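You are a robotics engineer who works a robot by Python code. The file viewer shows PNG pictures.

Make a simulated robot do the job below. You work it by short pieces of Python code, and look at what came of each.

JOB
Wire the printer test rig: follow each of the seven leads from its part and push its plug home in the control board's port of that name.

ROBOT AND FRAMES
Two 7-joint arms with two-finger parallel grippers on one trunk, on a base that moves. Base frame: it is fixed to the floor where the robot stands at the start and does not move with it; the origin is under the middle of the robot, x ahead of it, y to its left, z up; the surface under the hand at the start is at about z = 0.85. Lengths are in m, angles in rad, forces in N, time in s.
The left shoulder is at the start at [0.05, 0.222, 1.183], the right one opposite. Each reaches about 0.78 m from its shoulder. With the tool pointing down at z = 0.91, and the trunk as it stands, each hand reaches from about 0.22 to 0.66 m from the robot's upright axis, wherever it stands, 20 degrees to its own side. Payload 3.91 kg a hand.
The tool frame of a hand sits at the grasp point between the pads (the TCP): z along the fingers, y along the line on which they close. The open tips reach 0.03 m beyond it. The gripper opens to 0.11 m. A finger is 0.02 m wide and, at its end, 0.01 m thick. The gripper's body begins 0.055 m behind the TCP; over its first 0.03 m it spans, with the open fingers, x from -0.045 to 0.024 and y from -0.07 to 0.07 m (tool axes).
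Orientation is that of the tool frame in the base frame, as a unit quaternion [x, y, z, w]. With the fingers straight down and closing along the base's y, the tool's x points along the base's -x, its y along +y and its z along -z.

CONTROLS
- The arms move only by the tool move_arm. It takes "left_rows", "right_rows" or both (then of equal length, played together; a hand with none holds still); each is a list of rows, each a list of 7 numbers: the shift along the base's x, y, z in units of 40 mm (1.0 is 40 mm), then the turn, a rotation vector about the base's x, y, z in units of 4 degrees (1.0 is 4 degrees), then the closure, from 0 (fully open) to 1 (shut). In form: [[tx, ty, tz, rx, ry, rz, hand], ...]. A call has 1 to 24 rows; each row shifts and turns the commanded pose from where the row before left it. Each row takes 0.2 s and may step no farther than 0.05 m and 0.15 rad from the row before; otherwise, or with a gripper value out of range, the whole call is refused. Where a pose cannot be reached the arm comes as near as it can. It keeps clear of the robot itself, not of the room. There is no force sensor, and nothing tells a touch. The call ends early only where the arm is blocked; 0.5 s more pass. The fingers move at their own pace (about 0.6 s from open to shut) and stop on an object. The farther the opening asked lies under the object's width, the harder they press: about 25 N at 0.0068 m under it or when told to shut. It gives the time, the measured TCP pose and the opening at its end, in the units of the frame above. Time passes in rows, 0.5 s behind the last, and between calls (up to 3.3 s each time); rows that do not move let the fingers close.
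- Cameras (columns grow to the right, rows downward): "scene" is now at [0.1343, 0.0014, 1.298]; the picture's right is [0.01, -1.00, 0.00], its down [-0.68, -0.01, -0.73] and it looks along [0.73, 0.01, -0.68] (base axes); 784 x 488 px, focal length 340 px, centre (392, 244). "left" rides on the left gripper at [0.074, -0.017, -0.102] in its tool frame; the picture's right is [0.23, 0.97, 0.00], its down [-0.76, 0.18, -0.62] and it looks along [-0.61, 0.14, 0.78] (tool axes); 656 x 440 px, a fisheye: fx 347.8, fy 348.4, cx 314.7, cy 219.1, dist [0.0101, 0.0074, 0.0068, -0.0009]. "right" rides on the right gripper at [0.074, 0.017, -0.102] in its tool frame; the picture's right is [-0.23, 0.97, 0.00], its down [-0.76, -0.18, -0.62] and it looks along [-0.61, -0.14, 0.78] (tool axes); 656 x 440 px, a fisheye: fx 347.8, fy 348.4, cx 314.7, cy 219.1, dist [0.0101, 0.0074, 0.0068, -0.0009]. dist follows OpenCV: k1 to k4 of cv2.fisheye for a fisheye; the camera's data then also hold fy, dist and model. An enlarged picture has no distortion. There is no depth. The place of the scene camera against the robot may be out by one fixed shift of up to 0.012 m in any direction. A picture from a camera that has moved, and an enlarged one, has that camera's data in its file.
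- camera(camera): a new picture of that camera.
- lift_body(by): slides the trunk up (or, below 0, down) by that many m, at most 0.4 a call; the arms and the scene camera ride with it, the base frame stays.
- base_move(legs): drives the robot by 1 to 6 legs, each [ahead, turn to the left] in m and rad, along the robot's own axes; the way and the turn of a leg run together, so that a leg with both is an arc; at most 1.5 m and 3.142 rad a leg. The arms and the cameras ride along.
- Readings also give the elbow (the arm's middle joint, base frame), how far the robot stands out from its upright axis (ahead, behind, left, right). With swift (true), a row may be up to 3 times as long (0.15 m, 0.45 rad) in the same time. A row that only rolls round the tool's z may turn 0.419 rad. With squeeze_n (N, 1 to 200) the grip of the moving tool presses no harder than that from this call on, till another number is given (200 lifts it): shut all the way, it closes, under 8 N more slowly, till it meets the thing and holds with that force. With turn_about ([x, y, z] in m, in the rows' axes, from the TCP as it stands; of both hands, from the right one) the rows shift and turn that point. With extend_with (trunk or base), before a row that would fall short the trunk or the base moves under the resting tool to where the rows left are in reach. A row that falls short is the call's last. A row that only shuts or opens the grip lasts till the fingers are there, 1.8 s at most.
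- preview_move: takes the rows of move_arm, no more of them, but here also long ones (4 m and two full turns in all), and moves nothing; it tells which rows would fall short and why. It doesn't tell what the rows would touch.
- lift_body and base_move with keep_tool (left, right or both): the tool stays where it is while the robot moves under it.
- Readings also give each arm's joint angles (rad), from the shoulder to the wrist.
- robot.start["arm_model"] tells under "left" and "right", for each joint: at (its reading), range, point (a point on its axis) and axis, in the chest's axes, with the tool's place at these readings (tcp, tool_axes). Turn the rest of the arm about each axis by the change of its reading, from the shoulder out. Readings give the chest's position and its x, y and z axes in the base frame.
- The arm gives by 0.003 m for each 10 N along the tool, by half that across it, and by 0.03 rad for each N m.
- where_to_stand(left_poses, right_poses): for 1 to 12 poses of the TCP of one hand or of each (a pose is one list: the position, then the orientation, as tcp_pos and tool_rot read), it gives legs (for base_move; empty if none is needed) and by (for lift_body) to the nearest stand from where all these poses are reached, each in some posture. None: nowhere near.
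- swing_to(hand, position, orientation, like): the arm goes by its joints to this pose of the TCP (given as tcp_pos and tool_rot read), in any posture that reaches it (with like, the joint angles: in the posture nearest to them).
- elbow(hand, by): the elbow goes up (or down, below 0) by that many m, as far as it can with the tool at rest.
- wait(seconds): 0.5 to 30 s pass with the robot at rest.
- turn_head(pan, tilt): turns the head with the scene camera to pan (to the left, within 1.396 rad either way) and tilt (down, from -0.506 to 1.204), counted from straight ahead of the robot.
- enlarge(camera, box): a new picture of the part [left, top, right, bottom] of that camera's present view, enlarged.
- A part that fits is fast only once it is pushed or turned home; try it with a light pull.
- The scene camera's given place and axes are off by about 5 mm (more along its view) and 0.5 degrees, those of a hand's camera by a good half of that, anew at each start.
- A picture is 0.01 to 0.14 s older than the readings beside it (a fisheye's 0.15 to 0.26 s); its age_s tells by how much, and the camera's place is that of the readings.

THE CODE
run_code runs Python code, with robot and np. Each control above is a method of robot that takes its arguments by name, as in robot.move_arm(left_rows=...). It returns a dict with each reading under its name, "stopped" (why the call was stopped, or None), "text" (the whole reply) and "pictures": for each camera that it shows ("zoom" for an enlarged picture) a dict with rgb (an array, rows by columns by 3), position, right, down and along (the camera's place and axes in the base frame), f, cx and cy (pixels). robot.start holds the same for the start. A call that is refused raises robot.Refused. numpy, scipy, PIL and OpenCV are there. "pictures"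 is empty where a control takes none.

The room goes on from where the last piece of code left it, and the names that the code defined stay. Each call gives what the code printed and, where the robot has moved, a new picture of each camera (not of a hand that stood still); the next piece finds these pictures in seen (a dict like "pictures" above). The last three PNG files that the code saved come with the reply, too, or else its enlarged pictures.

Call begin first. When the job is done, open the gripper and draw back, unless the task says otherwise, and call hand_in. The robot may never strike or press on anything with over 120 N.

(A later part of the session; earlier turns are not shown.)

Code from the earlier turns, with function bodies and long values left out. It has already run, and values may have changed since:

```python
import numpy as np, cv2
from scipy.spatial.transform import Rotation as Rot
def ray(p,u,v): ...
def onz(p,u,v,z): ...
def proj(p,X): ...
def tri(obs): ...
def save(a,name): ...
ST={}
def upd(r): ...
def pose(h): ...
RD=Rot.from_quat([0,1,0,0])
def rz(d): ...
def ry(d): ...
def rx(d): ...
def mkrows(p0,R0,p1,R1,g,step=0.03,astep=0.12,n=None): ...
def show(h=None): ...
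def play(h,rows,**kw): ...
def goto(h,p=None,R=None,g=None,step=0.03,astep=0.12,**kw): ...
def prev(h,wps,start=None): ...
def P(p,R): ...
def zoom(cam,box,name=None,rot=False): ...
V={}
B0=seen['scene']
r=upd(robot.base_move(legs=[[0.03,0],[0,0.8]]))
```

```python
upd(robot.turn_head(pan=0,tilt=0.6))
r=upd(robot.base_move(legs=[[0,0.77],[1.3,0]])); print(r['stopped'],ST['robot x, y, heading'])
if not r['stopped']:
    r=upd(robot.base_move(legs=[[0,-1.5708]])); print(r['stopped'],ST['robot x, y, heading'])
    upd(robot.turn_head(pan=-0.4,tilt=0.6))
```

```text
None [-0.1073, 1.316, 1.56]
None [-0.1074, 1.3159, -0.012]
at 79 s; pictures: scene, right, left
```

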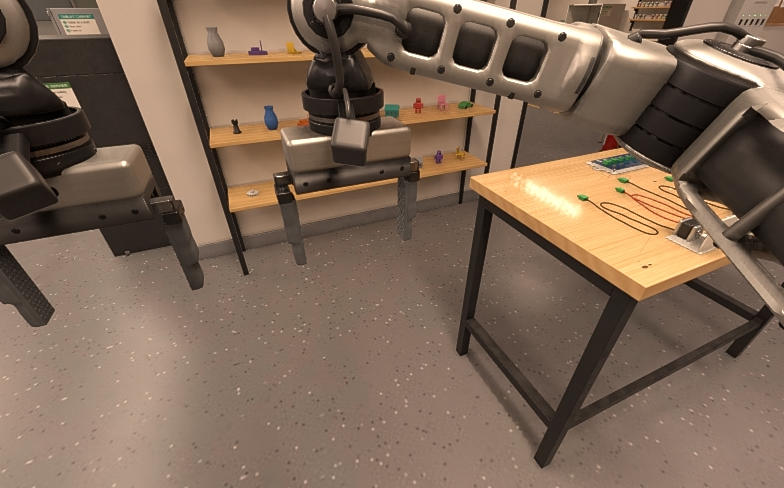

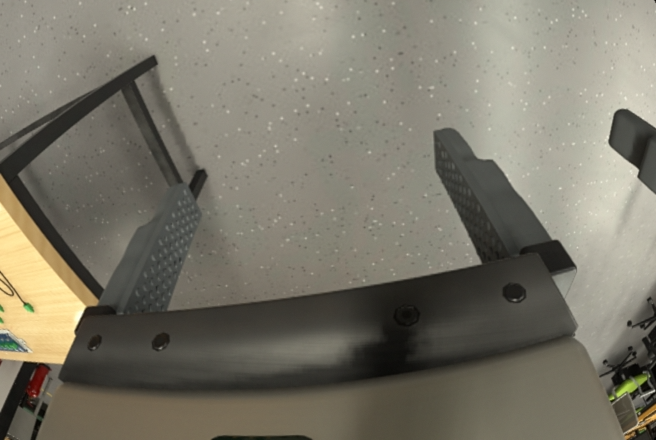

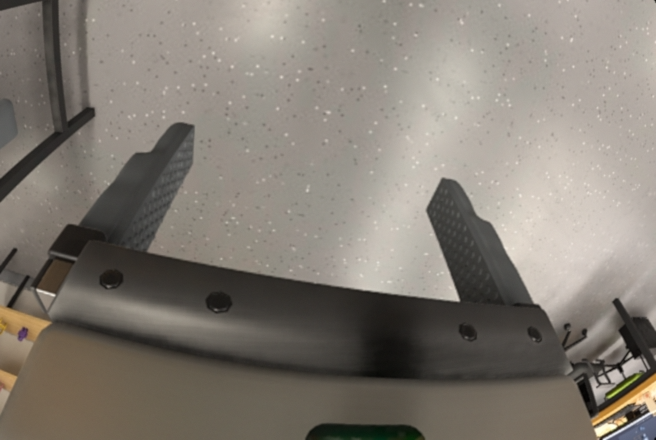

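```python
p=seen['scene']
for uv in [(246,274),(461,203),(461,354),(542,466)]: print(uv,onz(p,*uv,0))
for uv in [(471,178),(640,289)]: print(uv,onz(p,*uv,0.85))
r=upd(robot.base_move(legs=[[1.45,0]])); print(r['stopped'],ST['robot x, y, heading'])
if not r['stopped']:
    r=upd(robot.base_move(legs=[[0,-1.5708-ST['robot x, y, heading'][2]]])); print(r['stopped'],ST['robot x, y, heading'])
    upd(robot.turn_head(pan=0,tilt=0.7))
```

```text
(246, 274) [1.8424 1.4443 0.    ]
(461, 203) [ 2.1079 -0.2583  0.    ]
(461, 354) [0.8281 0.5749 0.    ]
(542, 466) [0.3151 0.5761 0.    ]
(471, 178) [0.8971 0.6049 0.85  ]
(640, 289) [0.2974 0.6115 0.85  ]
None [1.3441, 1.282, -0.028]
None [1.3419, 1.2827, -1.573]
at 91 s; pictures: scene, right, left
```

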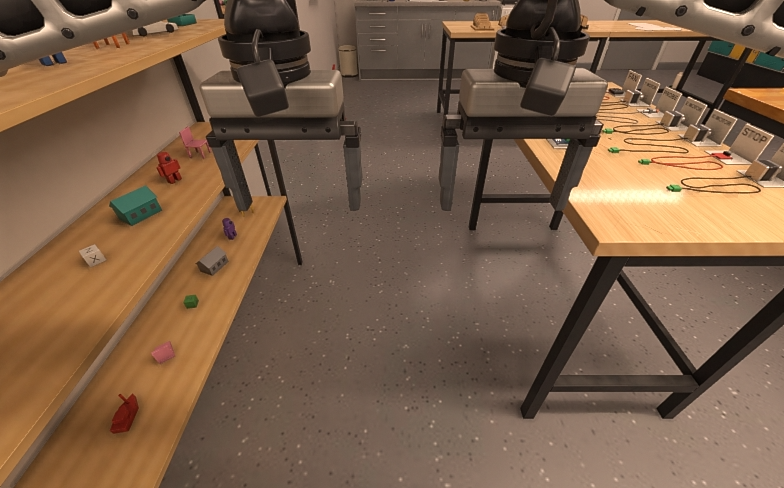

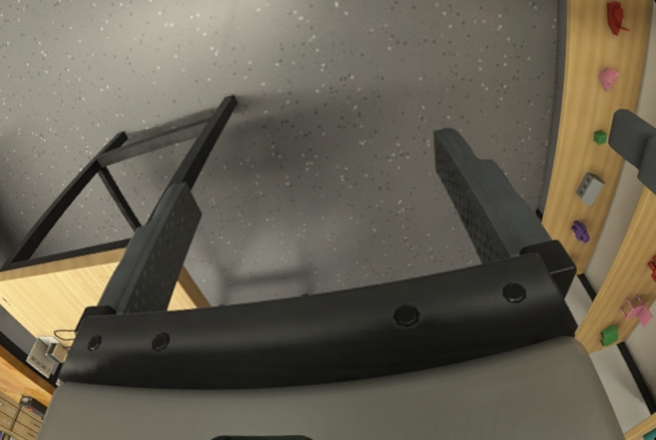

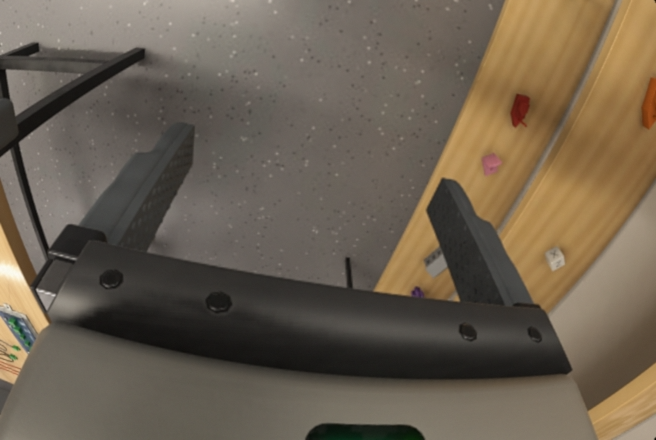

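```python
r=upd(robot.base_move(legs=[[1.28,0]])); print(r['stopped'],ST['robot x, y, heading'])
if not r['stopped']:
    r=upd(robot.base_move(legs=[[0,-np.pi-ST['robot x, y, heading'][2]]])); print(r['stopped'],ST['robot x, y, heading'])
    upd(robot.turn_head(pan=0,tilt=0.8))
show()
```

```text
None [1.3388, -0.0056, -1.574]
None [1.3407, -0.0031, -3.136]
left p [ 0.8942 -0.1162  1.1192] z [ 0.004  0.    -1.   ] y [ 0.004 -1.     0.   ] w 0.1099 q [ 1.8   0.52 -1.46  1.62  1.79 -1.78  1.12] elb [1.0338, -0.3567, 1.2458]
right p [0.8934 0.1049 1.1214] z [-0.002  0.002 -1.   ] y [ 0.006 -1.    -0.002] w 0.1104 q [ 1.8   0.54 -1.45  1.63 -1.36  1.79 -2.01] elb [1.0274, 0.3524, 1.2453]
at 103 s; pictures: scene, right, left
```

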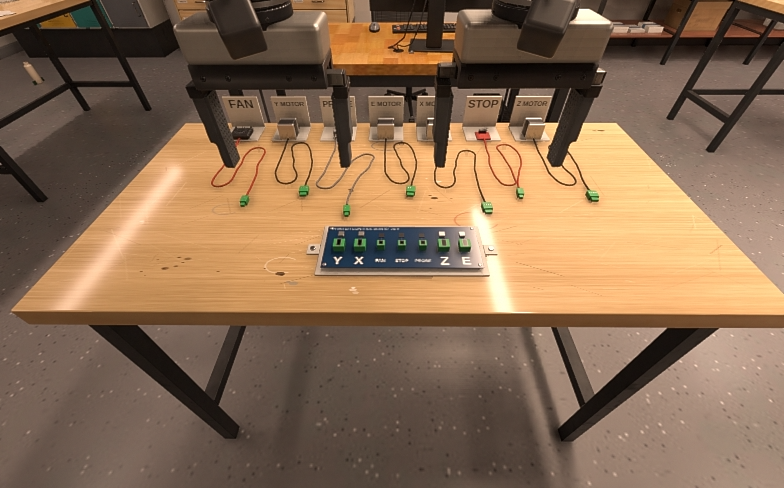

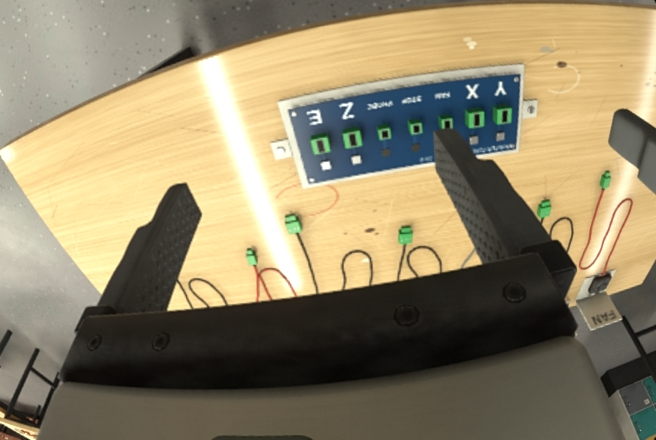

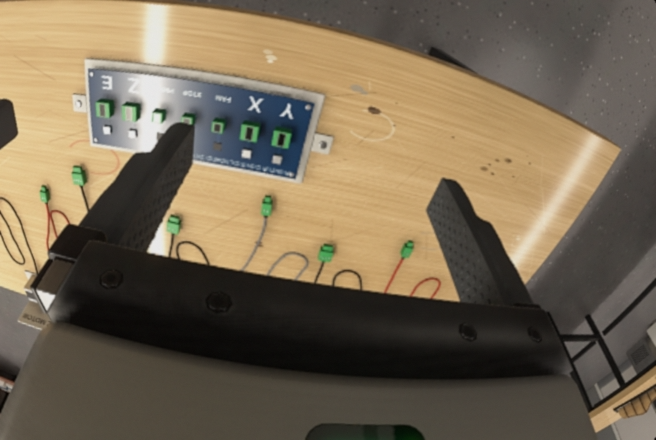

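```python
r=upd(robot.base_move(legs=[[0.14,0]])); print(r['stopped'],ST['robot x, y, heading'])
D=rz(180)*RD
goto('left',[0.78,-0.25,1.10],D)
goto('right',[0.83,0.06,0.97],D)
show()
zp=zoom('right',[180,60,480,260],'a.png',True)
```

```text
None [1.2003, -0.0061, -3.131]
left p [ 0.7801 -0.2501  1.099 ] z [ 0.     0.002 -1.   ] y [ 0.    -1.    -0.002] w 0.1099 q [ 1.76  0.94 -1.45  1.83  1.75 -1.8   0.9 ] elb [0.9708, -0.4591, 1.2197]
right p [0.8291 0.0605 0.9709] z [-0.002  0.002 -1.   ] y [ 0.002 -1.    -0.002] w 0.1104 q [ 1.54  0.51 -1.61  1.97 -1.62  1.53 -1.67] elb [0.8808, 0.3428, 1.173]
at 108 s; pictures: scene, right, left, a.png
```

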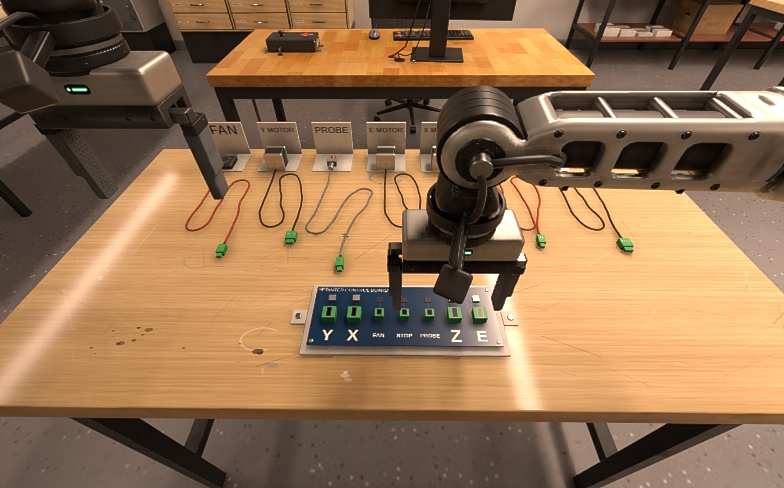

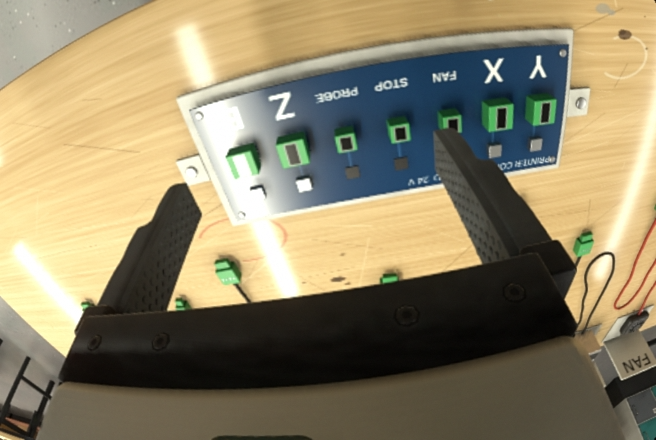

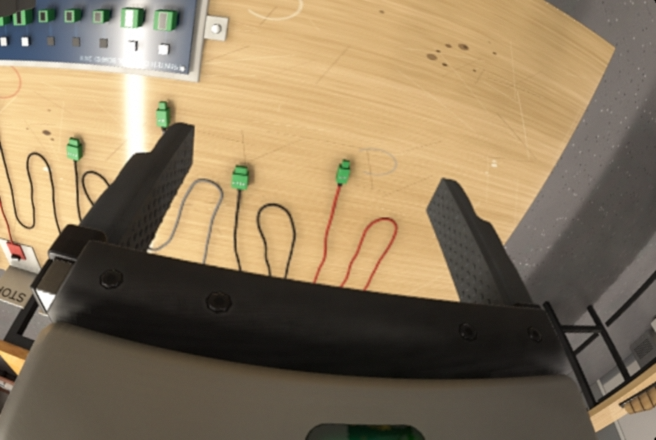

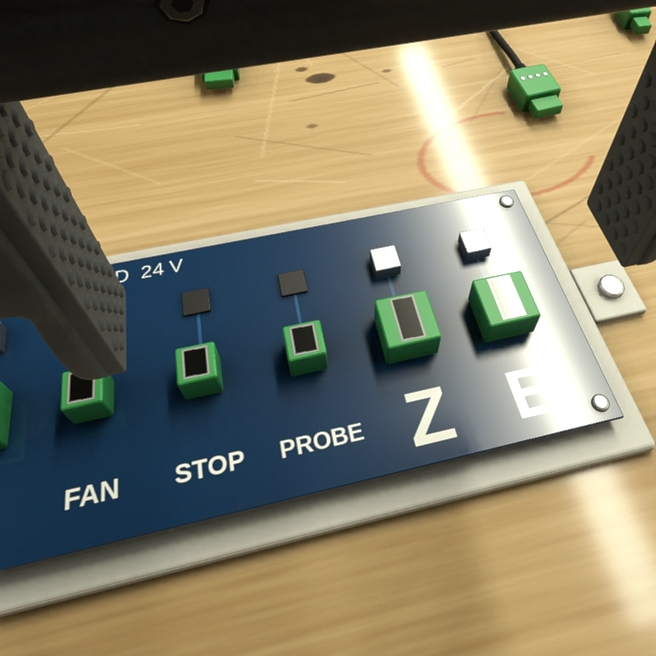

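```python
PR1=seen['right']; PL1=seen['left']; PS1=seen['scene']
zA=zoom('right',[265,105,375,195],'a.png',True)
zB=zoom('right',[190,235,270,305],'b.png',True)
zC=zoom('left',[215,140,375,210],'c.png',True)
```

```text
at 108 s; pictures: a.png, b.png, c.png
```

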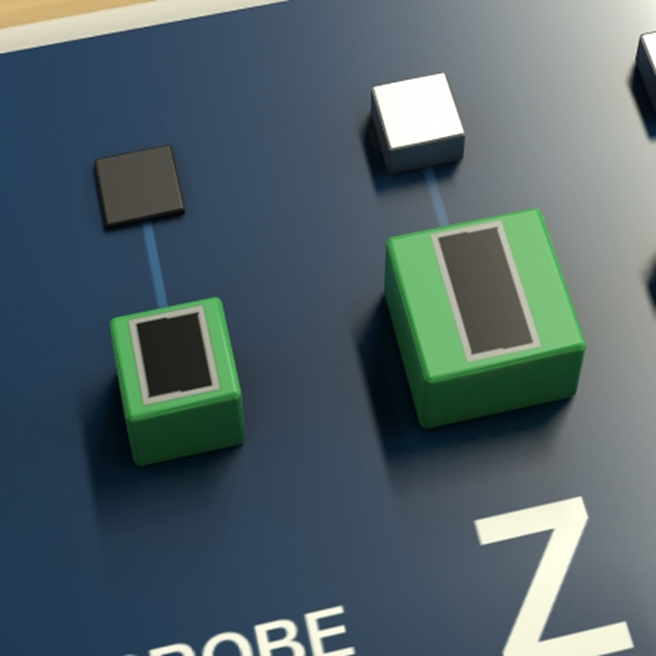

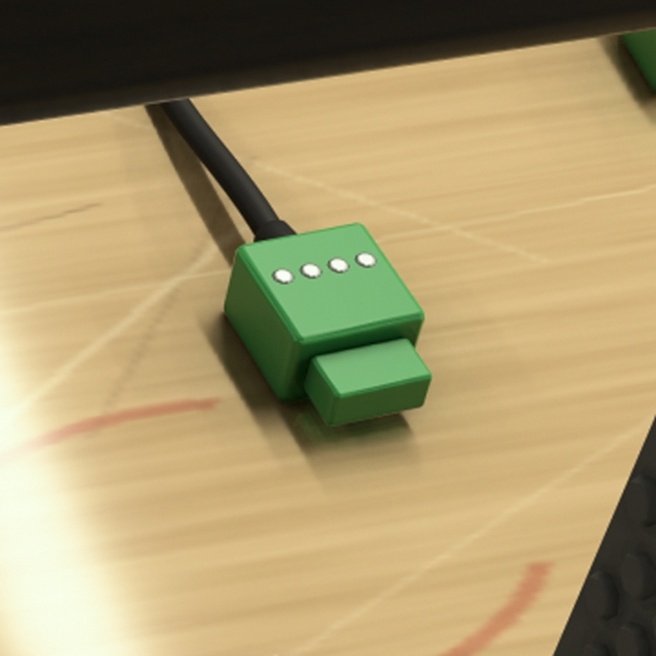

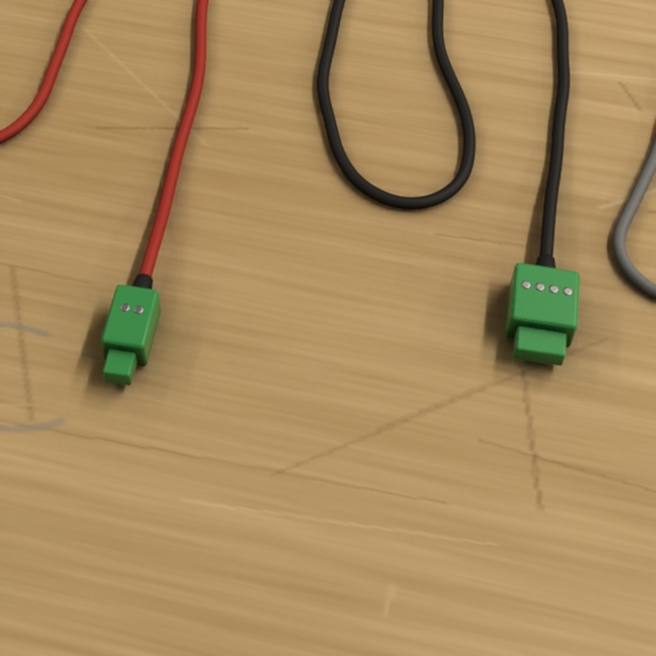

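```python
CAL={'right':[],'left':[]}
def snap(h):
    r=upd(robot.camera(camera=h)); p=r['pictures'][h]; p['tcp']=pose(h); return p
def zoomat(cam,X,half=40,name=None,rot=True,p=None):
    if p is None: p=robot.camera(camera=cam)['pictures'][cam]
    u,v=proj(p,X)[0]
    W,H=(784,488) if cam=='scene' else (656,440)
    hv=half*488/784 if cam=='scene' else half
    u=min(max(u,half),W-half); v=min(max(v,hv),H-hv)
    z=zoom(cam,[round(u-half),round(v-hv),round(u+half),round(v+hv)],name,rot and cam!='scene')
    if cam!='scene': z['tcp']=pose(cam)
    return z
print(tri([(PR1,293,152),(PS1,455,312)]), tri([(PR1,541,107),(PL1,168,18),(PS1,329,312)]))
print({a:b for a,b in zA.items() if a!='rgb'})
goto('right',[0.785,0.06,0.93],ry(-20)*D)
show('right')
p=snap('right')
z=zoomat('right',[0.785,0.075,0.875],28,'a.png',p=p)
z=zoomat('right',[0.785,0.038,0.875],22,'b.png',p=p)
```

```text
(array([0.8323, 0.0702, 0.9261]), [0.001429306021495276, 0.0014293060214951613]) (array([ 0.7999, -0.1   ,  0.8653]), [0.00486828589365856, 0.00081172875511346, 0.0043687179966648395])
{'position': array([0.9042, 0.0411, 1.0724]), 'right': array([-0.2275, -0.9738, -0.0023]), 'down': array([-0.7612,  0.1764,  0.624 ]), 'along': array([-0.6072,  0.1437, -0.7814]), 'f': 1984.2, 'cx': 295.9, 'cy': 736.5, 'age_s': 0.247}
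right p [0.7863 0.0605 0.9297] z [ 0.3466 -0.0023 -0.938 ] y [-0.0023 -1.      0.0016] w 0.1104 q [ 1.42  0.38 -1.6   1.46 -1.38  1.63 -2.05] elb [0.8685, 0.3072, 1.1441]
at 109 s; pictures: scene, right, a.png, b.png
```

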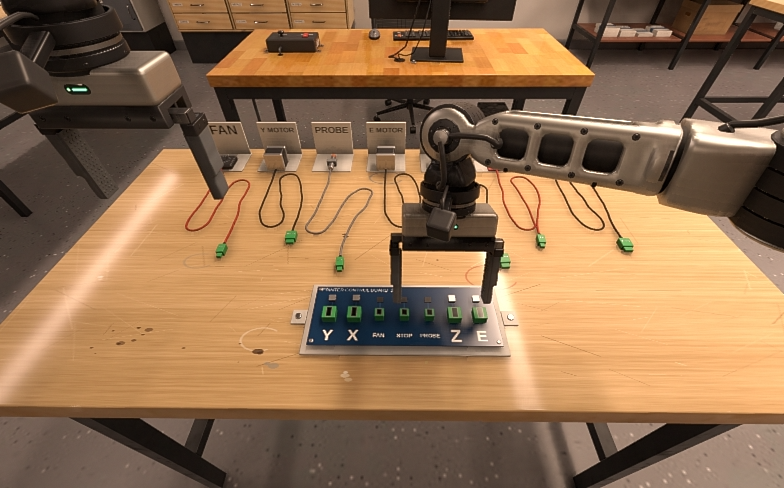

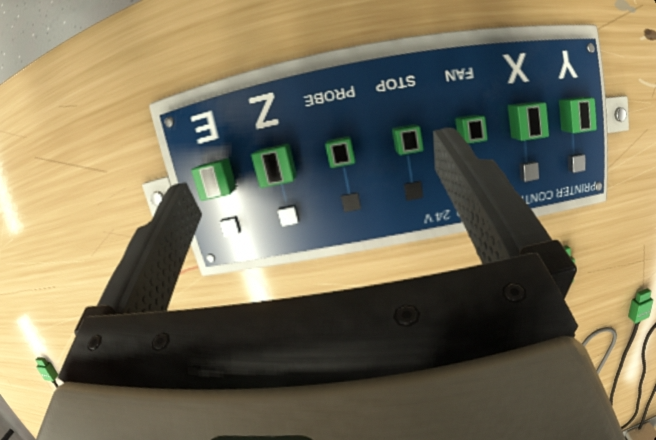

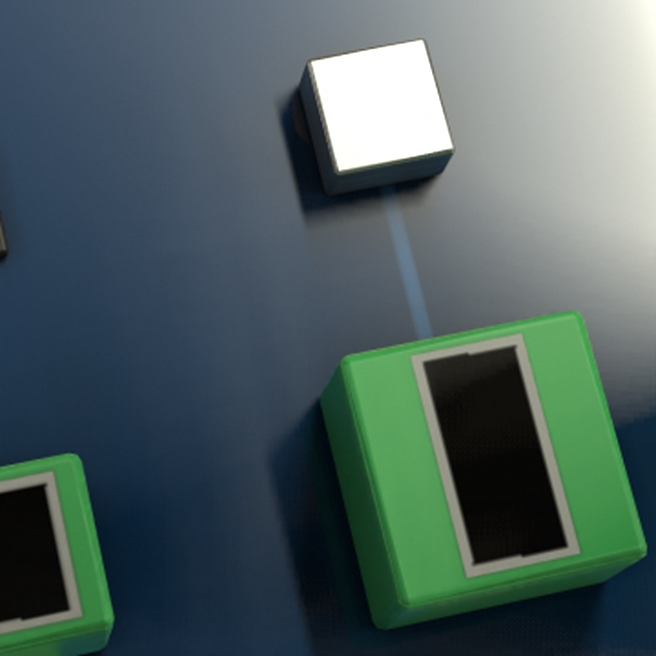

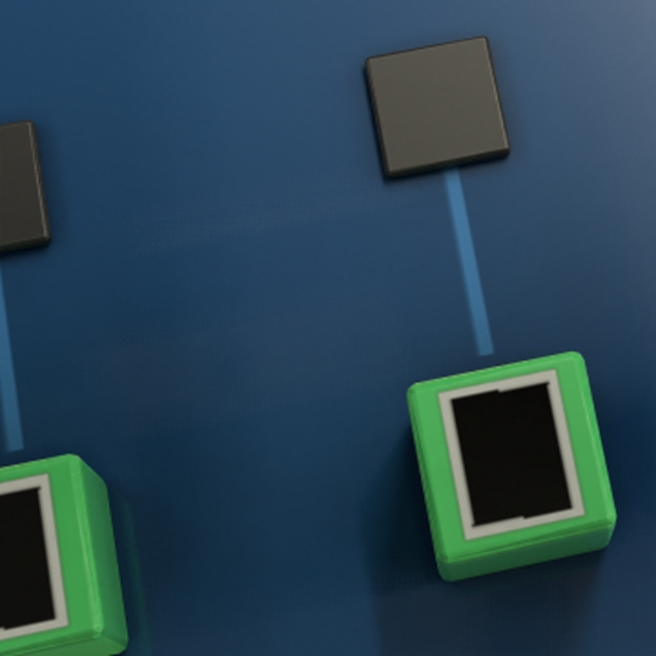

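```python
PR2=seen['right']
names=['Y','X','FAN','STOP','PROBE','Z','E']
a1=[(543,108),(500,116),(451,121),(400,130),(346,139),(292,152),(241,161)]
a2=[(584,115),(534,122),(475,130),(409,140),(340,153),(270,166),(208,180)]
for n,u1,u2 in zip(names,a1,a2): print(n,tri([(PR1,*u1),(PR2,*u2)]))
def zc(p,u,v): return (p,655-u,655-v)   # coords read in a picture turned by 180 deg
print({a:b for a,b in z.items() if a not in('rgb','tcp')})
print({a:b for a,b in PR2.items() if a not in('rgb','tcp')})
show('right')
```

```text
Y (array([ 0.7943, -0.1152,  0.8467]), [0.0019970571671255252, 0.0019970571671254975])
X (array([ 0.7935, -0.0741,  0.8481]), [0.000744966951389721, 0.0007449669513896933])
FAN (array([ 0.7927, -0.0351,  0.8425]), [0.0001319171504351043, 0.00013191715043520661])
STOP (array([0.7933, 0.0064, 0.8446]), [0.0018665322620976957, 0.001866532262097665])
PROBE (array([0.7934, 0.0473, 0.8442]), [0.0030533354431048687, 0.0030533354431048643])
Z (array([0.7962, 0.087 , 0.8547]), [0.0040541039960425174, 0.004054103996042485])
E (array([0.797 , 0.1261, 0.8544]), [0.005024792445620159, 0.005024792445620146])
{'position': array([0.8211, 0.0435, 1.0509]), 'right': array([-0.2134, -0.974 , -0.0765]), 'down': array([-0.9299,  0.1786,  0.3215]), 'along': array([-0.2994,  0.1398, -0.9438]), 'f': 2447.2, 'cx': -40.6, 'cy': 665.7, 'age_s': 0.23}
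{'position': array([0.8211, 0.0435, 1.0509]), 'right': array([-0.2134, -0.974 , -0.0765]), 'down': array([-0.9299,  0.1786,  0.3215]), 'along': array([-0.2994,  0.1398, -0.9438]), 'f': 347.8, 'cx': 314.7, 'cy': 219.1, 'fy': 348.4, 'dist': array([ 0.0101,  0.0074,  0.0068, -0.0009]), 'model': 'fisheye', 'age_s': 0.23}
right p [0.7863 0.0605 0.9297] z [ 0.3466 -0.0023 -0.938 ] y [-0.0023 -1.      0.0016] w 0.1104 q [ 1.42  0.38 -1.6   1.46 -1.38  1.63 -2.05] elb [0.8685, 0.3072, 1.1441]
at 109 s; pictures: none, as the robot has not moved
```

```python
import pickle
PORT0={n:np.array([0.797,0.005+0.0375*(i-3),0.872]) for i,n in enumerate(names)}
def boardview(h):
    upd(robot.wait(seconds=0.5))
    p=snap(h); zs={}
    for n,X in PORT0.items():
        u,v=proj(p,X)[0]
        if 25<u<631 and 25<v<300:
            zs[n]=zoomat(h,X,55,p=p)
    CAL[h].append((p,zs)); return p
def camlook(h,R,X,d):
    # tool position so that point X is seen at distance d, a little above the picture's middle
    s=1 if h=='right' else -1
    c=np.array([0.074,0.017*s,-0.102]); dirv=np.array([-0.36,-0.10*s,0.93]); dirv/=np.linalg.norm(dirv)
    return np.array(X)-R.apply(c+d*dirv)
C=np.array([0.797,0.005,0.872])
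views=[(D,C,0.22),(ry(-30)*D,C,0.24),(ry(25)*D,C,0.22),(rz(45)*ry(20)*D,C+[0,0.04,0],0.22),(rz(90)*ry(25)*D,C,0.22),(rz(90)*ry(42)*D,C+[0,-0.04,0],0.24),(rz(90)*ry(-10)*D,C,0.24),(rz(-25)*D,C+[0,0.04,0],0.22),(rx(-25)*D,C+[0,-0.04,0],0.22)]
wps=[(camlook('right',R,X,d),R) for R,X,d in views]
for w in wps: print(w[0])
prev('right',wps);
```

```text
[0.802  0.     0.9741]
[ 0.7472 -0.0019  0.9826]
[0.8447 0.     0.9624]
[0.8285 0.0695 0.9663]
[0.802  0.0527 0.9624]
[0.8039 0.0548 0.9535]
[ 0.8039 -0.0039  0.993 ]
[0.7995 0.0384 0.9741]
[0.802  0.0037 0.9667]
right hand would fall short: row 5, 6, 7, 8 (row 5: joint 7 at its end (1 is at the shoulder); short by 0.013 m and 0.314 rad; another posture of the arm reaches the last pose; with extend_with the robot looks for a place from which the rows are in reach)
at 109 s; pictures: scene
```

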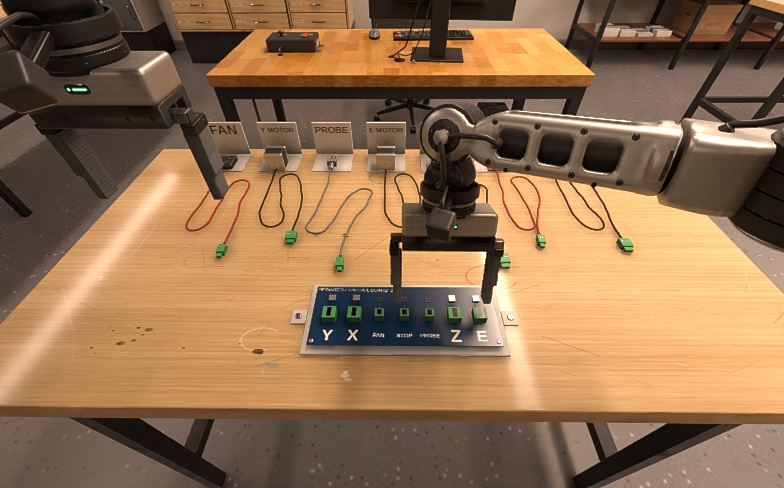

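```python
lib3=r'''
from scipy.optimize import least_squares
AM=robot.start['arm_model']
def fkc(h,q,full=False):
    m=AM[h]; R=np.eye(3); t=np.zeros(3); pts=[];axs=[]
    for i in range(7):
        a=np.array(m['axis'][i]);a=a/np.linalg.norm(a); p=np.array(m['point'][i])
        pts.append(R@p+t); axs.append(R@a)
        Ri=Rot.from_rotvec(a*(q[i]-m['at'][i])).as_matrix()
        t=R@(p-Ri@p)+t; R=R@Ri
    T=R@np.array(m['tool_axes']).T; p=R@np.array(m['tcp'])+t
    return (p,T,np.array(pts),np.array(axs)) if full else (p,T)
def chest(): return np.array(ST['chest position']),np.array(ST['chest axes']).T
def fk(h,q,ch=None):
    c,A=ch or chest(); p,T,pts,_=fkc(h,q,True)
    return c+A@p,Rot.from_matrix(A@T),c+pts@A.T
def ik(h,p,R,q0,ch=None,wq=0.002,wm=0.01):
    c,A=ch or chest(); pc=A.T@(np.array(p)-c); Tc=A.T@R.as_matrix()
    rg=np.array(AM[h]['range']); q0=np.clip(q0,rg[:,0]+1e-3,rg[:,1]-1e-3)
    def f(q):
        a,T=fkc(h,q)
        mg=np.minimum(q-rg[:,0],rg[:,1]-q)
        return np.r_[(a-pc)*5,Rot.from_matrix(T@Tc.T).as_rotvec(),wq*(q-q0),wm*np.maximum(0,0.4-mg)]
    s=least_squares(f,q0,bounds=(rg[:,0],rg[:,1]),max_nfev=80)
    q=s.x; mg=np.minimum(q-rg[:,0],rg[:,1]-q)
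    return q,np.linalg.norm(s.fun[:6]),mg.min()
'''
open('lib3.py','w').write(lib3); exec(lib3)
for h in('left','right'):
    p,R,pts=fk(h,ST[h+'_joint angles']); print(p,pose(h)[0],(R*pose(h)[1].inv()).magnitude())
TH=42
def Rpick(yaw=0,th=TH): return rz(yaw)*ry(-(90-th))*D
def Rins(s,th=TH): return rz(90*s)*ry(th)*D
PL={'Z':(0.64,0.37),'STOP':(0.64,0.24),'X':(0.68,0.17),'E':(0.63,0.02),'PROBE':(0.69,-0.11),'Y':(0.63,-0.2),'FAN':(0.66,-0.32)}
A=rz(180).as_matrix()
for bx,cz in [(1.2,1.18),(1.1,1.18),(1.05,1.18),(1.1,1.08),(1.05,1.08),(1.1,1.23)]:
    ch=(np.array([bx,0,cz]),A); print('base',bx,cz)
    q0=np.array([1.5,0.6,-1.6,1.5,1.6,-1.6,1.3]); o=''
    for n,xy in PL.items():
        q,e,mg=ik('right',[xy[0]-0.015,xy[1],0.87],Rpick(),q0,ch); o+=f' {n} e{e:.3f} m{mg:.2f}|'
    print(o); o=''
    for n in ['Y','STOP','E']:
        q,e,mg=ik('right',PORT0[n]+[0,0.013,0.026],Rins(1),np.array([1.2,0.6,-1.6,1.8,1.6,-0.8,0]),ch); o+=f' {n} e{e:.3f} m{mg:.2f} {np.round(q,1)}|'
    print(o)
```

```text
[ 0.7815 -0.2495  1.0976] [ 0.7803 -0.25    1.0991] 0.0023049811241316336
[0.788  0.0596 0.9284] [0.7863 0.0605 0.9297] 0.0028024584882648204
base 1.2 1.18
 Z e0.452 m0.10| STOP e0.396 m0.10| X e0.258 m0.05| E e0.534 m0.10| PROBE e0.508 m0.00| Y e0.854 m0.00| FAN e1.047 m0.00|
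 Y e0.000 m0.75 [ 1.2  0.3 -1.6  1.7  1.5 -0.7 -0.3]| STOP e0.000 m0.68 [ 1.2  0.7 -1.6  1.8  1.6 -0.8 -0.6]| E e0.000 m0.65 [ 1.1  1.  -1.4  1.9  1.8 -0.9 -1. ]|
base 1.1 1.18
 Z e0.099 m0.00| STOP e0.032 m0.00| X e0.000 m0.18| E e0.191 m0.07| PROBE e0.205 m0.00| Y e0.570 m0.00| FAN e0.814 m0.00|
 Y e0.000 m0.50 [ 1.1  0.4 -1.6  2.   1.  -0.8  0.1]| STOP e0.000 m0.31 [ 1.2  0.8 -1.7  2.2  1.2 -0.7 -0.2]| E e0.000 m0.27 [ 1.1  1.2 -1.6  2.2  1.6 -0.7 -0.8]|
base 1.05 1.18
 Z e0.000 m0.11| STOP e0.000 m0.20| X e0.000 m0.29| E e0.021 m0.00| PROBE e0.067 m0.00| Y e0.441 m0.00| FAN e0.714 m0.00|
 Y e0.000 m0.35 [ 1.   0.4 -1.6  2.2  0.8 -0.9  0.2]| STOP e0.000 m0.15 [ 1.   0.8 -1.7  2.4  1.  -0.8 -0. ]| E e0.000 m0.11 [ 1.1  1.3 -1.7  2.4  1.5 -0.6 -0.7]|
base 1.1 1.08
 Z e0.062 m0.00| STOP e0.003 m0.00| X e0.000 m0.11| E e0.123 m0.00| PROBE e0.134 m0.00| Y e0.516 m0.00| FAN e0.765 m0.00|
 Y e0.000 m0.38 [ 1.4  0.4 -1.5  2.1  1.3 -0.9  0.2]| STOP e0.000 m0.18 [ 1.4  0.8 -1.5  2.3  1.5 -0.9 -0.1]| E e0.000 m0.15 [ 1.3  1.3 -1.4  2.4  1.8 -0.9 -0.6]|
base 1.05 1.08
 Z e0.000 m0.00| STOP e0.000 m0.10| X e0.000 m0.24| E e0.000 m0.04| PROBE e0.000 m0.02| Y e0.384 m0.00| FAN e0.666 m0.00|
 Y e0.000 m0.23 [ 1.3  0.4 -1.5  2.3  1.1 -1.   0.4]| STOP e0.000 m0.01 [ 1.3  0.9 -1.5  2.5  1.3 -0.9  0.1]| E e0.033 m0.00 [ 1.1  1.4 -1.3  2.5  1.8 -0.9 -0.6]|
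base 1.1 1.23
 Z e0.160 m0.10| STOP e0.096 m0.07| X e0.000 m0.16| E e0.248 m0.10| PROBE e0.260 m0.00| Y e0.615 m0.00| FAN e0.854 m0.00|
 Y e0.000 m0.60 [ 1.   0.4 -1.7  1.9  1.  -0.7  0. ]| STOP e0.000 m0.41 [ 1.1  0.8 -1.7  2.1  1.2 -0.6 -0.2]| E e0.000 m0.38 [ 1.   1.1 -1.7  2.1  1.6 -0.6 -0.8]|
at 109 s; pictures: none, as the robot has not moved
```

```python
goto('right',[0.80,0.10,1.02],D)
goto('right',[0.78,0.25,1.12],D)
q,e,mg=ik('right',[0.78,0.25,1.12],D,np.array([1.76,0.94,-1.45,1.83,1.75,-1.8,0.9])); print(q,e,mg)
try:
    r=upd(robot.swing_to(hand='right',position=[0.78,0.25,1.12],orientation=list(map(float,D.as_quat())),like=list(map(float,q)))); print(r['stopped'])
except robot.Refused as ex: print('refused',ex)
show()
prev('left',[([0.76,-0.25,1.10],rz(-90)*D),([0.76,-0.25,1.05],rz(-160)*D)]);
```

```text
[ 2.1129  0.9655 -1.8389  1.8125  1.9076 -1.6774  0.8344] 6.331737328504597e-06 0.3297351569076208
None
left p [ 0.7799 -0.249   1.0989] z [ 0.  0. -1.] y [ 0. -1.  0.] w 0.1099 q [ 1.75  0.94 -1.46  1.83  1.75 -1.8   0.9 ] elb [0.9673, -0.457, 1.2231]
right p [0.7787 0.2504 1.1199] z [-0.    -0.002 -1.   ] y [-0.004 -1.     0.002] w 0.1104 q [ 2.05  0.97 -1.76  1.81  1.88 -1.71  0.85] elb [0.9824, 0.4515, 1.2639]
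every row is in reach
at 117 s; pictures: scene, right
```

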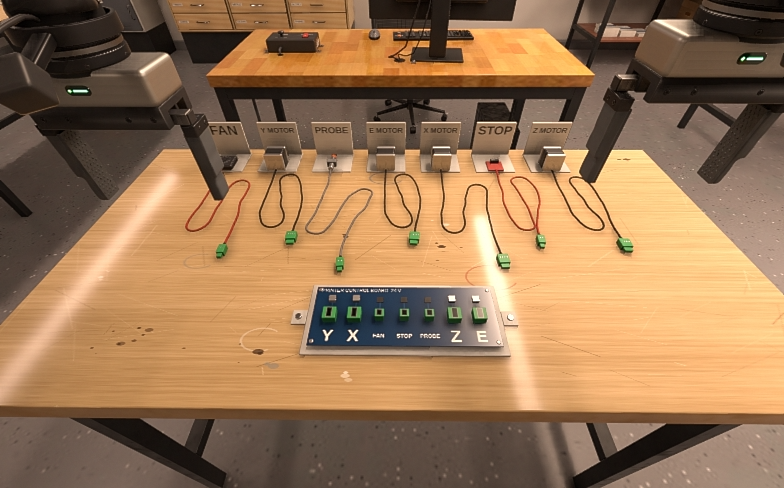

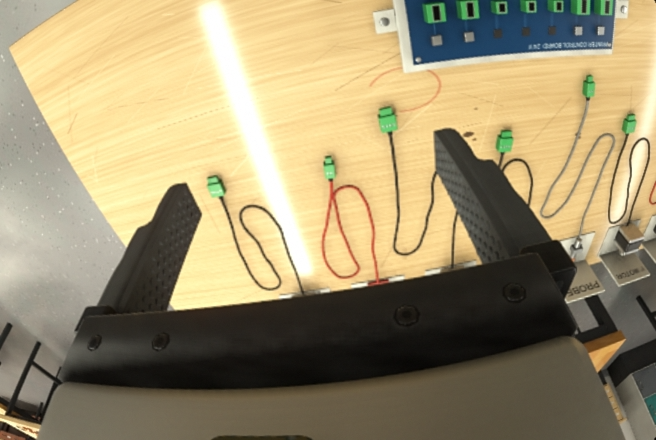

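```python
SC0=seen['scene']
r=prev('right',wps)
if 'every row is in reach' in r['text']:
    for p_,R_ in wps:
        r=goto('right',p_,R_)
        if r['stopped']: break
        pv=boardview('right')
        print(pose('right')[0]-p_, np.degrees((pose('right')[1]*R_.inv()).as_rotvec()))
    ims=[cv2.resize(c[0]['rgb'],(437,293)) for c in CAL['right']]
    save(np.vstack([np.hstack(ims[i:i+3]) for i in (0,3,6)]),'a.png')
```

```text
every row is in reach
[ 0.0001 -0.0006 -0.0007] [ 0.1146 -0.      0.3438]
[ 0.0002 -0.0007  0.0025] [ 0.0593  0.0929 -0.2214]
[ 0.0005  0.0011 -0.0013] [ 0.087  -0.1785 -0.1366]
[ 0.0009  0.0006 -0.0006] [-0.1901  0.0091  0.0742]
[-0.0006  0.0001 -0.0005] [-0.1455  0.1757  0.044 ]
[-0.0001  0.0006 -0.    ] [0.082  0.029  0.0756]
[-0.0003 -0.0006  0.    ] [0.1467 0.0808 0.0071]
[-0.0005 -0.001  -0.0001] [-0.0871  0.1367  0.0419]
[ 0.0021 -0.0004  0.0008] [ 0.2903 -0.0496 -0.2237]
at 140 s; pictures: scene, right, a.png
```

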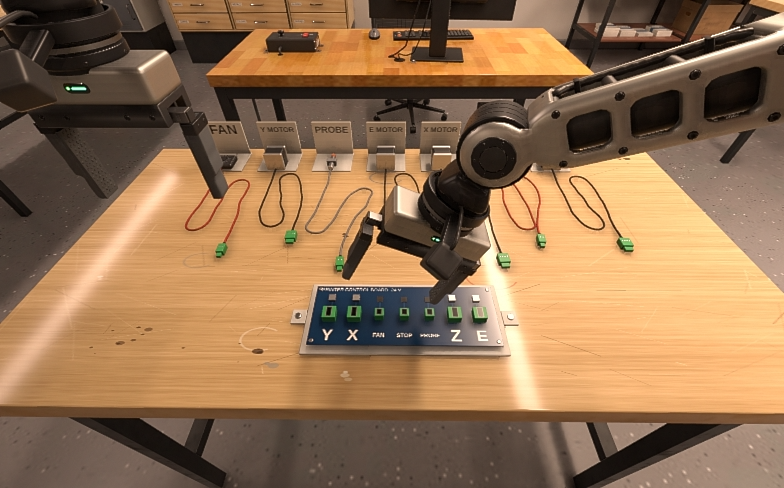

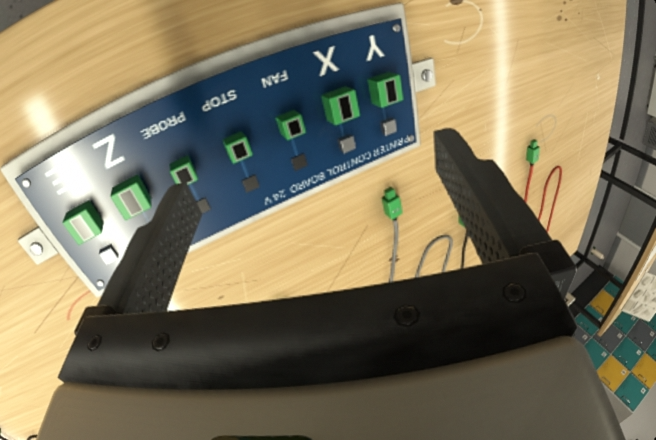

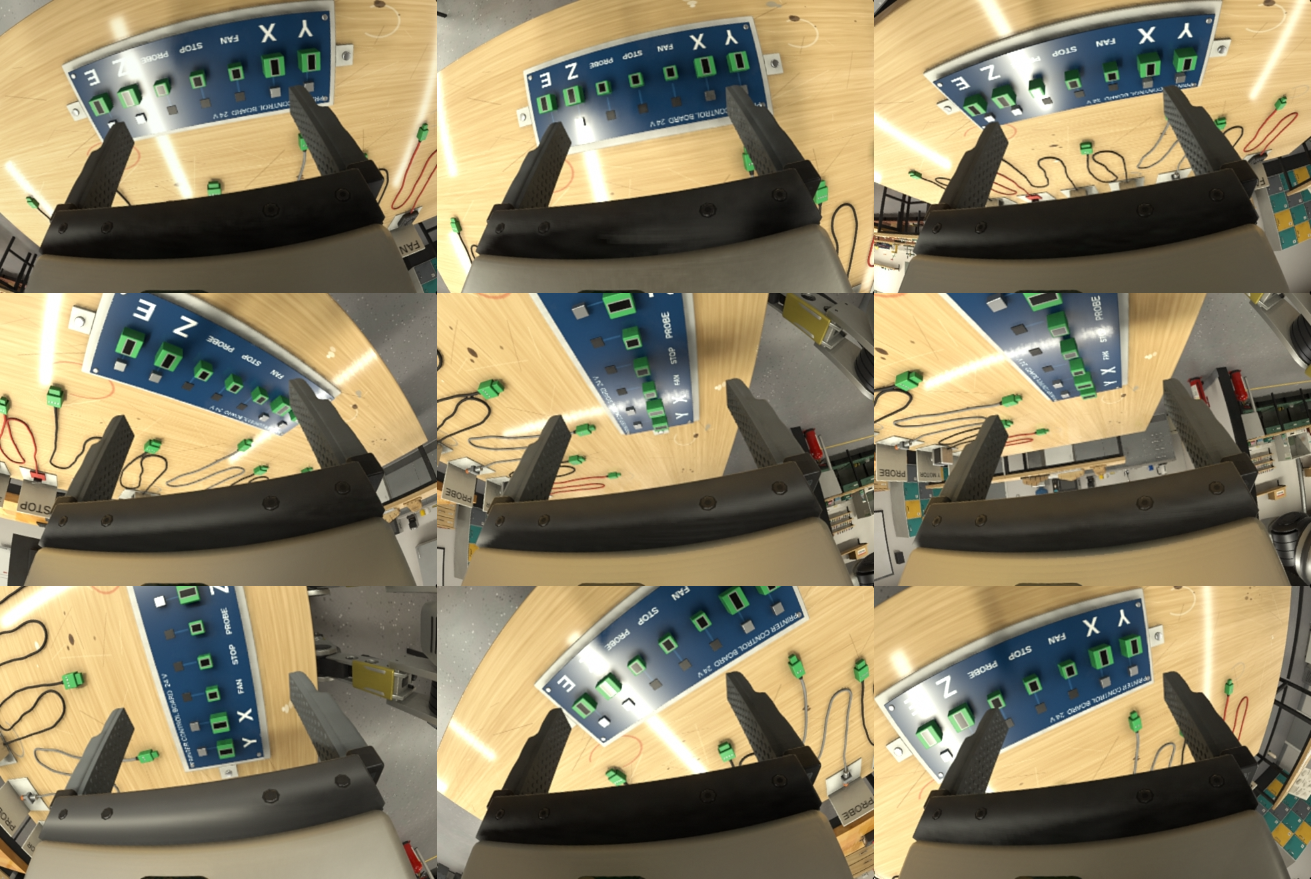

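```python
goto('right',[0.80,0.10,1.05],D); goto('right',[0.80,0.30,1.10],D)
viewsL=[(D,C,0.22),(ry(-30)*D,C,0.24),(ry(25)*D,C,0.22),(rz(-45)*ry(20)*D,C+[0,-0.04,0],0.22),(rz(-90)*ry(25)*D,C,0.22),(rz(-90)*ry(42)*D,C+[0,0.04,0],0.24),(rz(-90)*ry(-10)*D,C,0.24),(rz(25)*D,C+[0,-0.04,0],0.22),(rx(25)*D,C+[0,0.04,0],0.22)]
wpsL=[(camlook('left',R,X,d),R) for R,X,d in viewsL]
r=prev('left',wpsL)
if 'every row is in reach' in r['text']:
    for p_,R_ in wpsL:
        r=goto('left',p_,R_)
        if r['stopped']: break
        pv=boardview('left')
    ims=[cv2.resize(c[0]['rgb'],(437,293)) for c in CAL['left']]
    save(np.vstack([np.hstack(ims[i:i+3]) for i in (0,3,6)]),'a.png')
    goto('left',[0.80,-0.10,1.05],D); goto('left',[0.80,-0.30,1.10],D)
show()
```

```text
every row is in reach
left p [ 0.7997 -0.2994  1.0988] z [ 0.002  0.002 -1.   ] y [-0.004 -1.    -0.002] w 0.1099 q [ 2.22  1.07 -2.01  1.88  1.9  -1.61  0.74] elb [1.0227, -0.4802, 1.2717]
right p [0.8017 0.3004 1.0987] z [ 0.002  0.006 -1.   ] y [ 0.002 -1.    -0.006] w 0.1104 q [ 2.31  1.11 -2.12  1.9   1.9  -1.6   0.72] elb [1.0286, 0.4744, 1.2752]
at 170 s; pictures: scene, right, left, a.png
```

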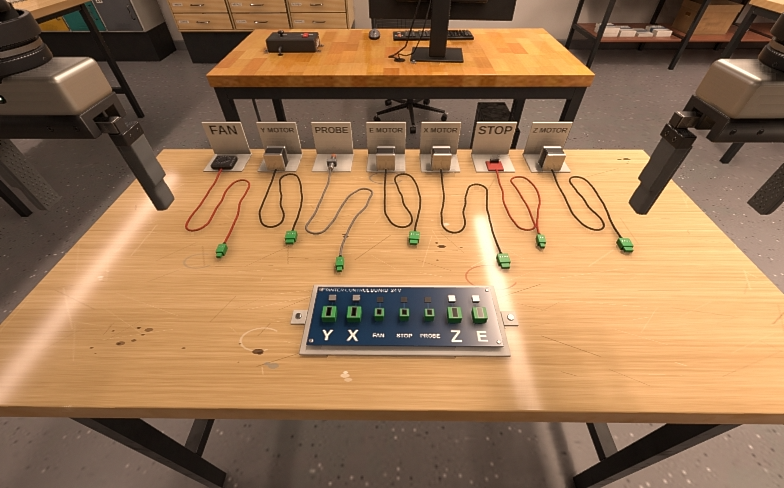

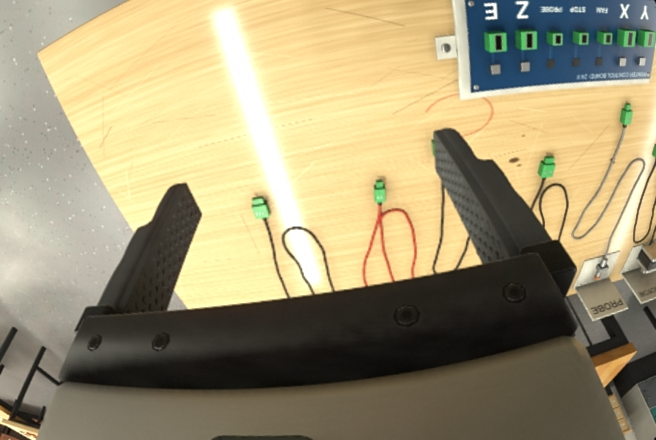

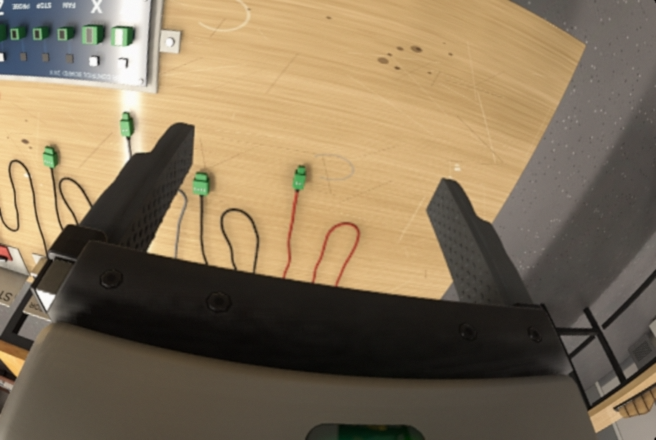

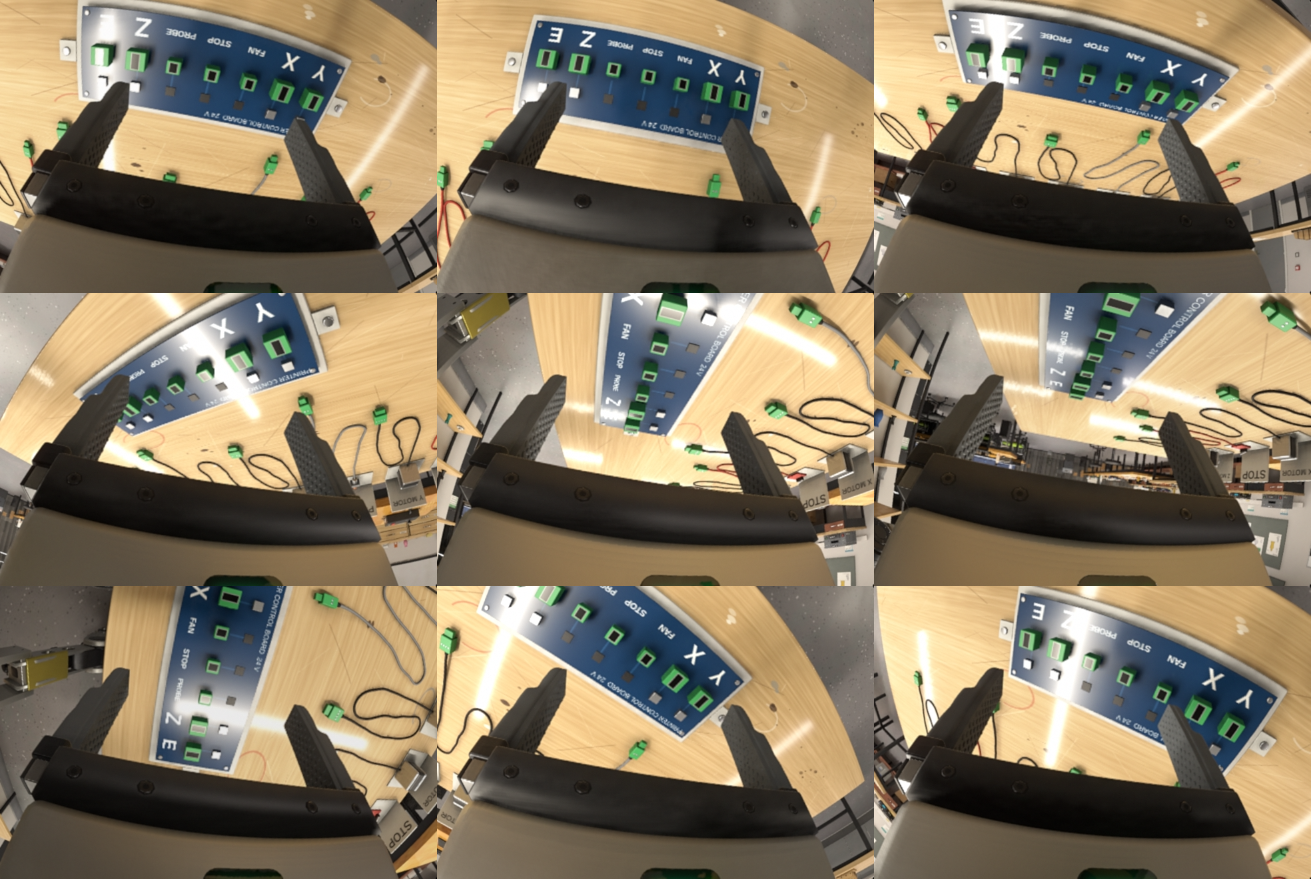

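```python
lib4=r'''
from scipy.ndimage import map_coordinates, gaussian_filter
def green(rgb):
    a=rgb.astype(np.float32); return a[...,1]-(a[...,0]+a[...,2])/2-0.35*np.maximum(a[...,0]-a[...,2],0)
def gmask(rgb):
    a=cv2.GaussianBlur(rgb,(0,0),0.8).astype(np.float32)
    return ((a[...,1]-np.maximum(a[...,0],a[...,2]))>np.maximum(8,0.06*a[...,1])).astype(np.uint8)
def edgepts(F,a,b,rng,sign,n=14,m=0.15):
    a=np.array(a,float);b=np.array(b,float);d=(b-a);L=np.linalg.norm(d);d/=L;nv=np.array([d[1],-d[0]])
    s=np.arange(-rng,rng+0.01,0.25);out=[]
    for t in np.linspace(m,1-m,n):
        c=a+(b-a)*t; xy=c[None]+s[:,None]*nv
        pr=map_coordinates(F,[xy[:,1],xy[:,0]],order=1,mode='nearest')
        g=np.gradient(pr,0.25); g=g*sign if sign else np.abs(g)
        k=np.argmax(g)
        if 0<k<len(s)-1:
            w=np.maximum(g-0.6*g[k],0)*(np.abs(s-s[k])<2.5)
            out.append(np.r_[c+nv*(w@s)/w.sum(),g[k]]) if w.sum()>0 else None
    return np.array(out)
def fitline(P):
    P=P[:,:2]
    for i in range(2):
        c=P.mean(0);n=np.linalg.svd(P-c)[2][1];r=(P-c)@n
        if i==0: P=P[np.abs(r)<=max(0.4,2*np.median(np.abs(r)))+1e-9]
    return np.r_[n,-n@c],np.sqrt(np.mean(r**2))
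def rimquad(z,X,maxd=130):
    rgb=z['rgb']; m=gmask(rgb); u=proj(z,X)[0]
    cs,hi=cv2.findContours(m,cv2.RETR_CCOMP,cv2.CHAIN_APPROX_NONE)
    best=None
    for c,h_ in zip(cs,hi[0] if hi is not None else []):
        if h_[3]<0 or cv2.contourArea(c)<900: continue
        d=np.linalg.norm(c[:,0].mean(0)-u)
        if d<maxd and(best is None or d<best[0]): best=(d,c)
    if best is None: return None
    hull=cv2.convexHull(best[1])
    for e in np.arange(2,20,1.):
        q=cv2.approxPolyDP(hull,e,True)[:,0].astype(float)
        if len(q)==4: break
    else: return None
    if cv2.contourArea(q.astype(np.float32),True)<0: q=q[::-1]
    F=gaussian_filter(green(rgb),0.8); rms=0
    for it in range(2):
        ls=[];rms=0
        for i in range(4):
            P_=edgepts(F,q[i],q[(i+1)%4],4,+1)
            if len(P_)<6: return None
            l,r=fitline(P_);ls.append(l);rms=max(rms,r)
        q=np.array([(lambda x:x[:2]/x[2])(np.cross(ls[i-1],ls[i])) for i in range(4)])
    return q,rms
'''
open('lib4.py','w').write(lib4); exec(lib4)
OBS=[];tiles=[]
for h in CAL:
    for vi,(p,zs) in enumerate(CAL[h]):
        for n,z in zs.items():
            r=rimquad(z,PORT0[n])
            if r is None or r[1]>0.5: continue
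            q=r[0]
            W=np.array([onz(z,*c,0.872) for c in q]); c=W.mean(0)
            key=[(int(w[0]>c[0]),int(w[1]>c[1])) for w in W]
            if len(set(key))<4 or abs(c[1]-PORT0[n][1])>0.016: continue
            OBS.append((h,vi,n,z,q,key))
            im=z['rgb'].copy(); cv2.polylines(im,[np.round(q*16).astype(np.int32)],True,(255,0,0),1,cv2.LINE_AA,4)
            cc=np.clip(q.mean(0).astype(int),130,656-130); tiles.append(cv2.resize(im[cc[1]-130:cc[1]+130,cc[0]-130:cc[0]+130],(130,130),interpolation=cv2.INTER_AREA))
print(len(OBS),[(h,vi,sum(1 for o in OBS if o[0]==h and o[1]==vi)) for h in CAL for vi in range(9)])
def montage(t,n):
    t=t+[np.zeros_like(t[0])]*((-len(t))%n); return np.vstack([np.hstack(t[i:i+n]) for i in range(0,len(t),n)])
save(montage(tiles,11),'a.png')
```

```text
105 [('right', 0, 7), ('right', 1, 7), ('right', 2, 7), ('right', 3, 6), ('right', 4, 4), ('right', 5, 5), ('right', 6, 5), ('right', 7, 5), ('right', 8, 6), ('left', 0, 7), ('left', 1, 7), ('left', 2, 7), ('left', 3, 5), ('left', 4, 5), ('left', 5, 5), ('left', 6, 5), ('left', 7, 5), ('left', 8, 7)]
at 170 s; pictures: a.png
```

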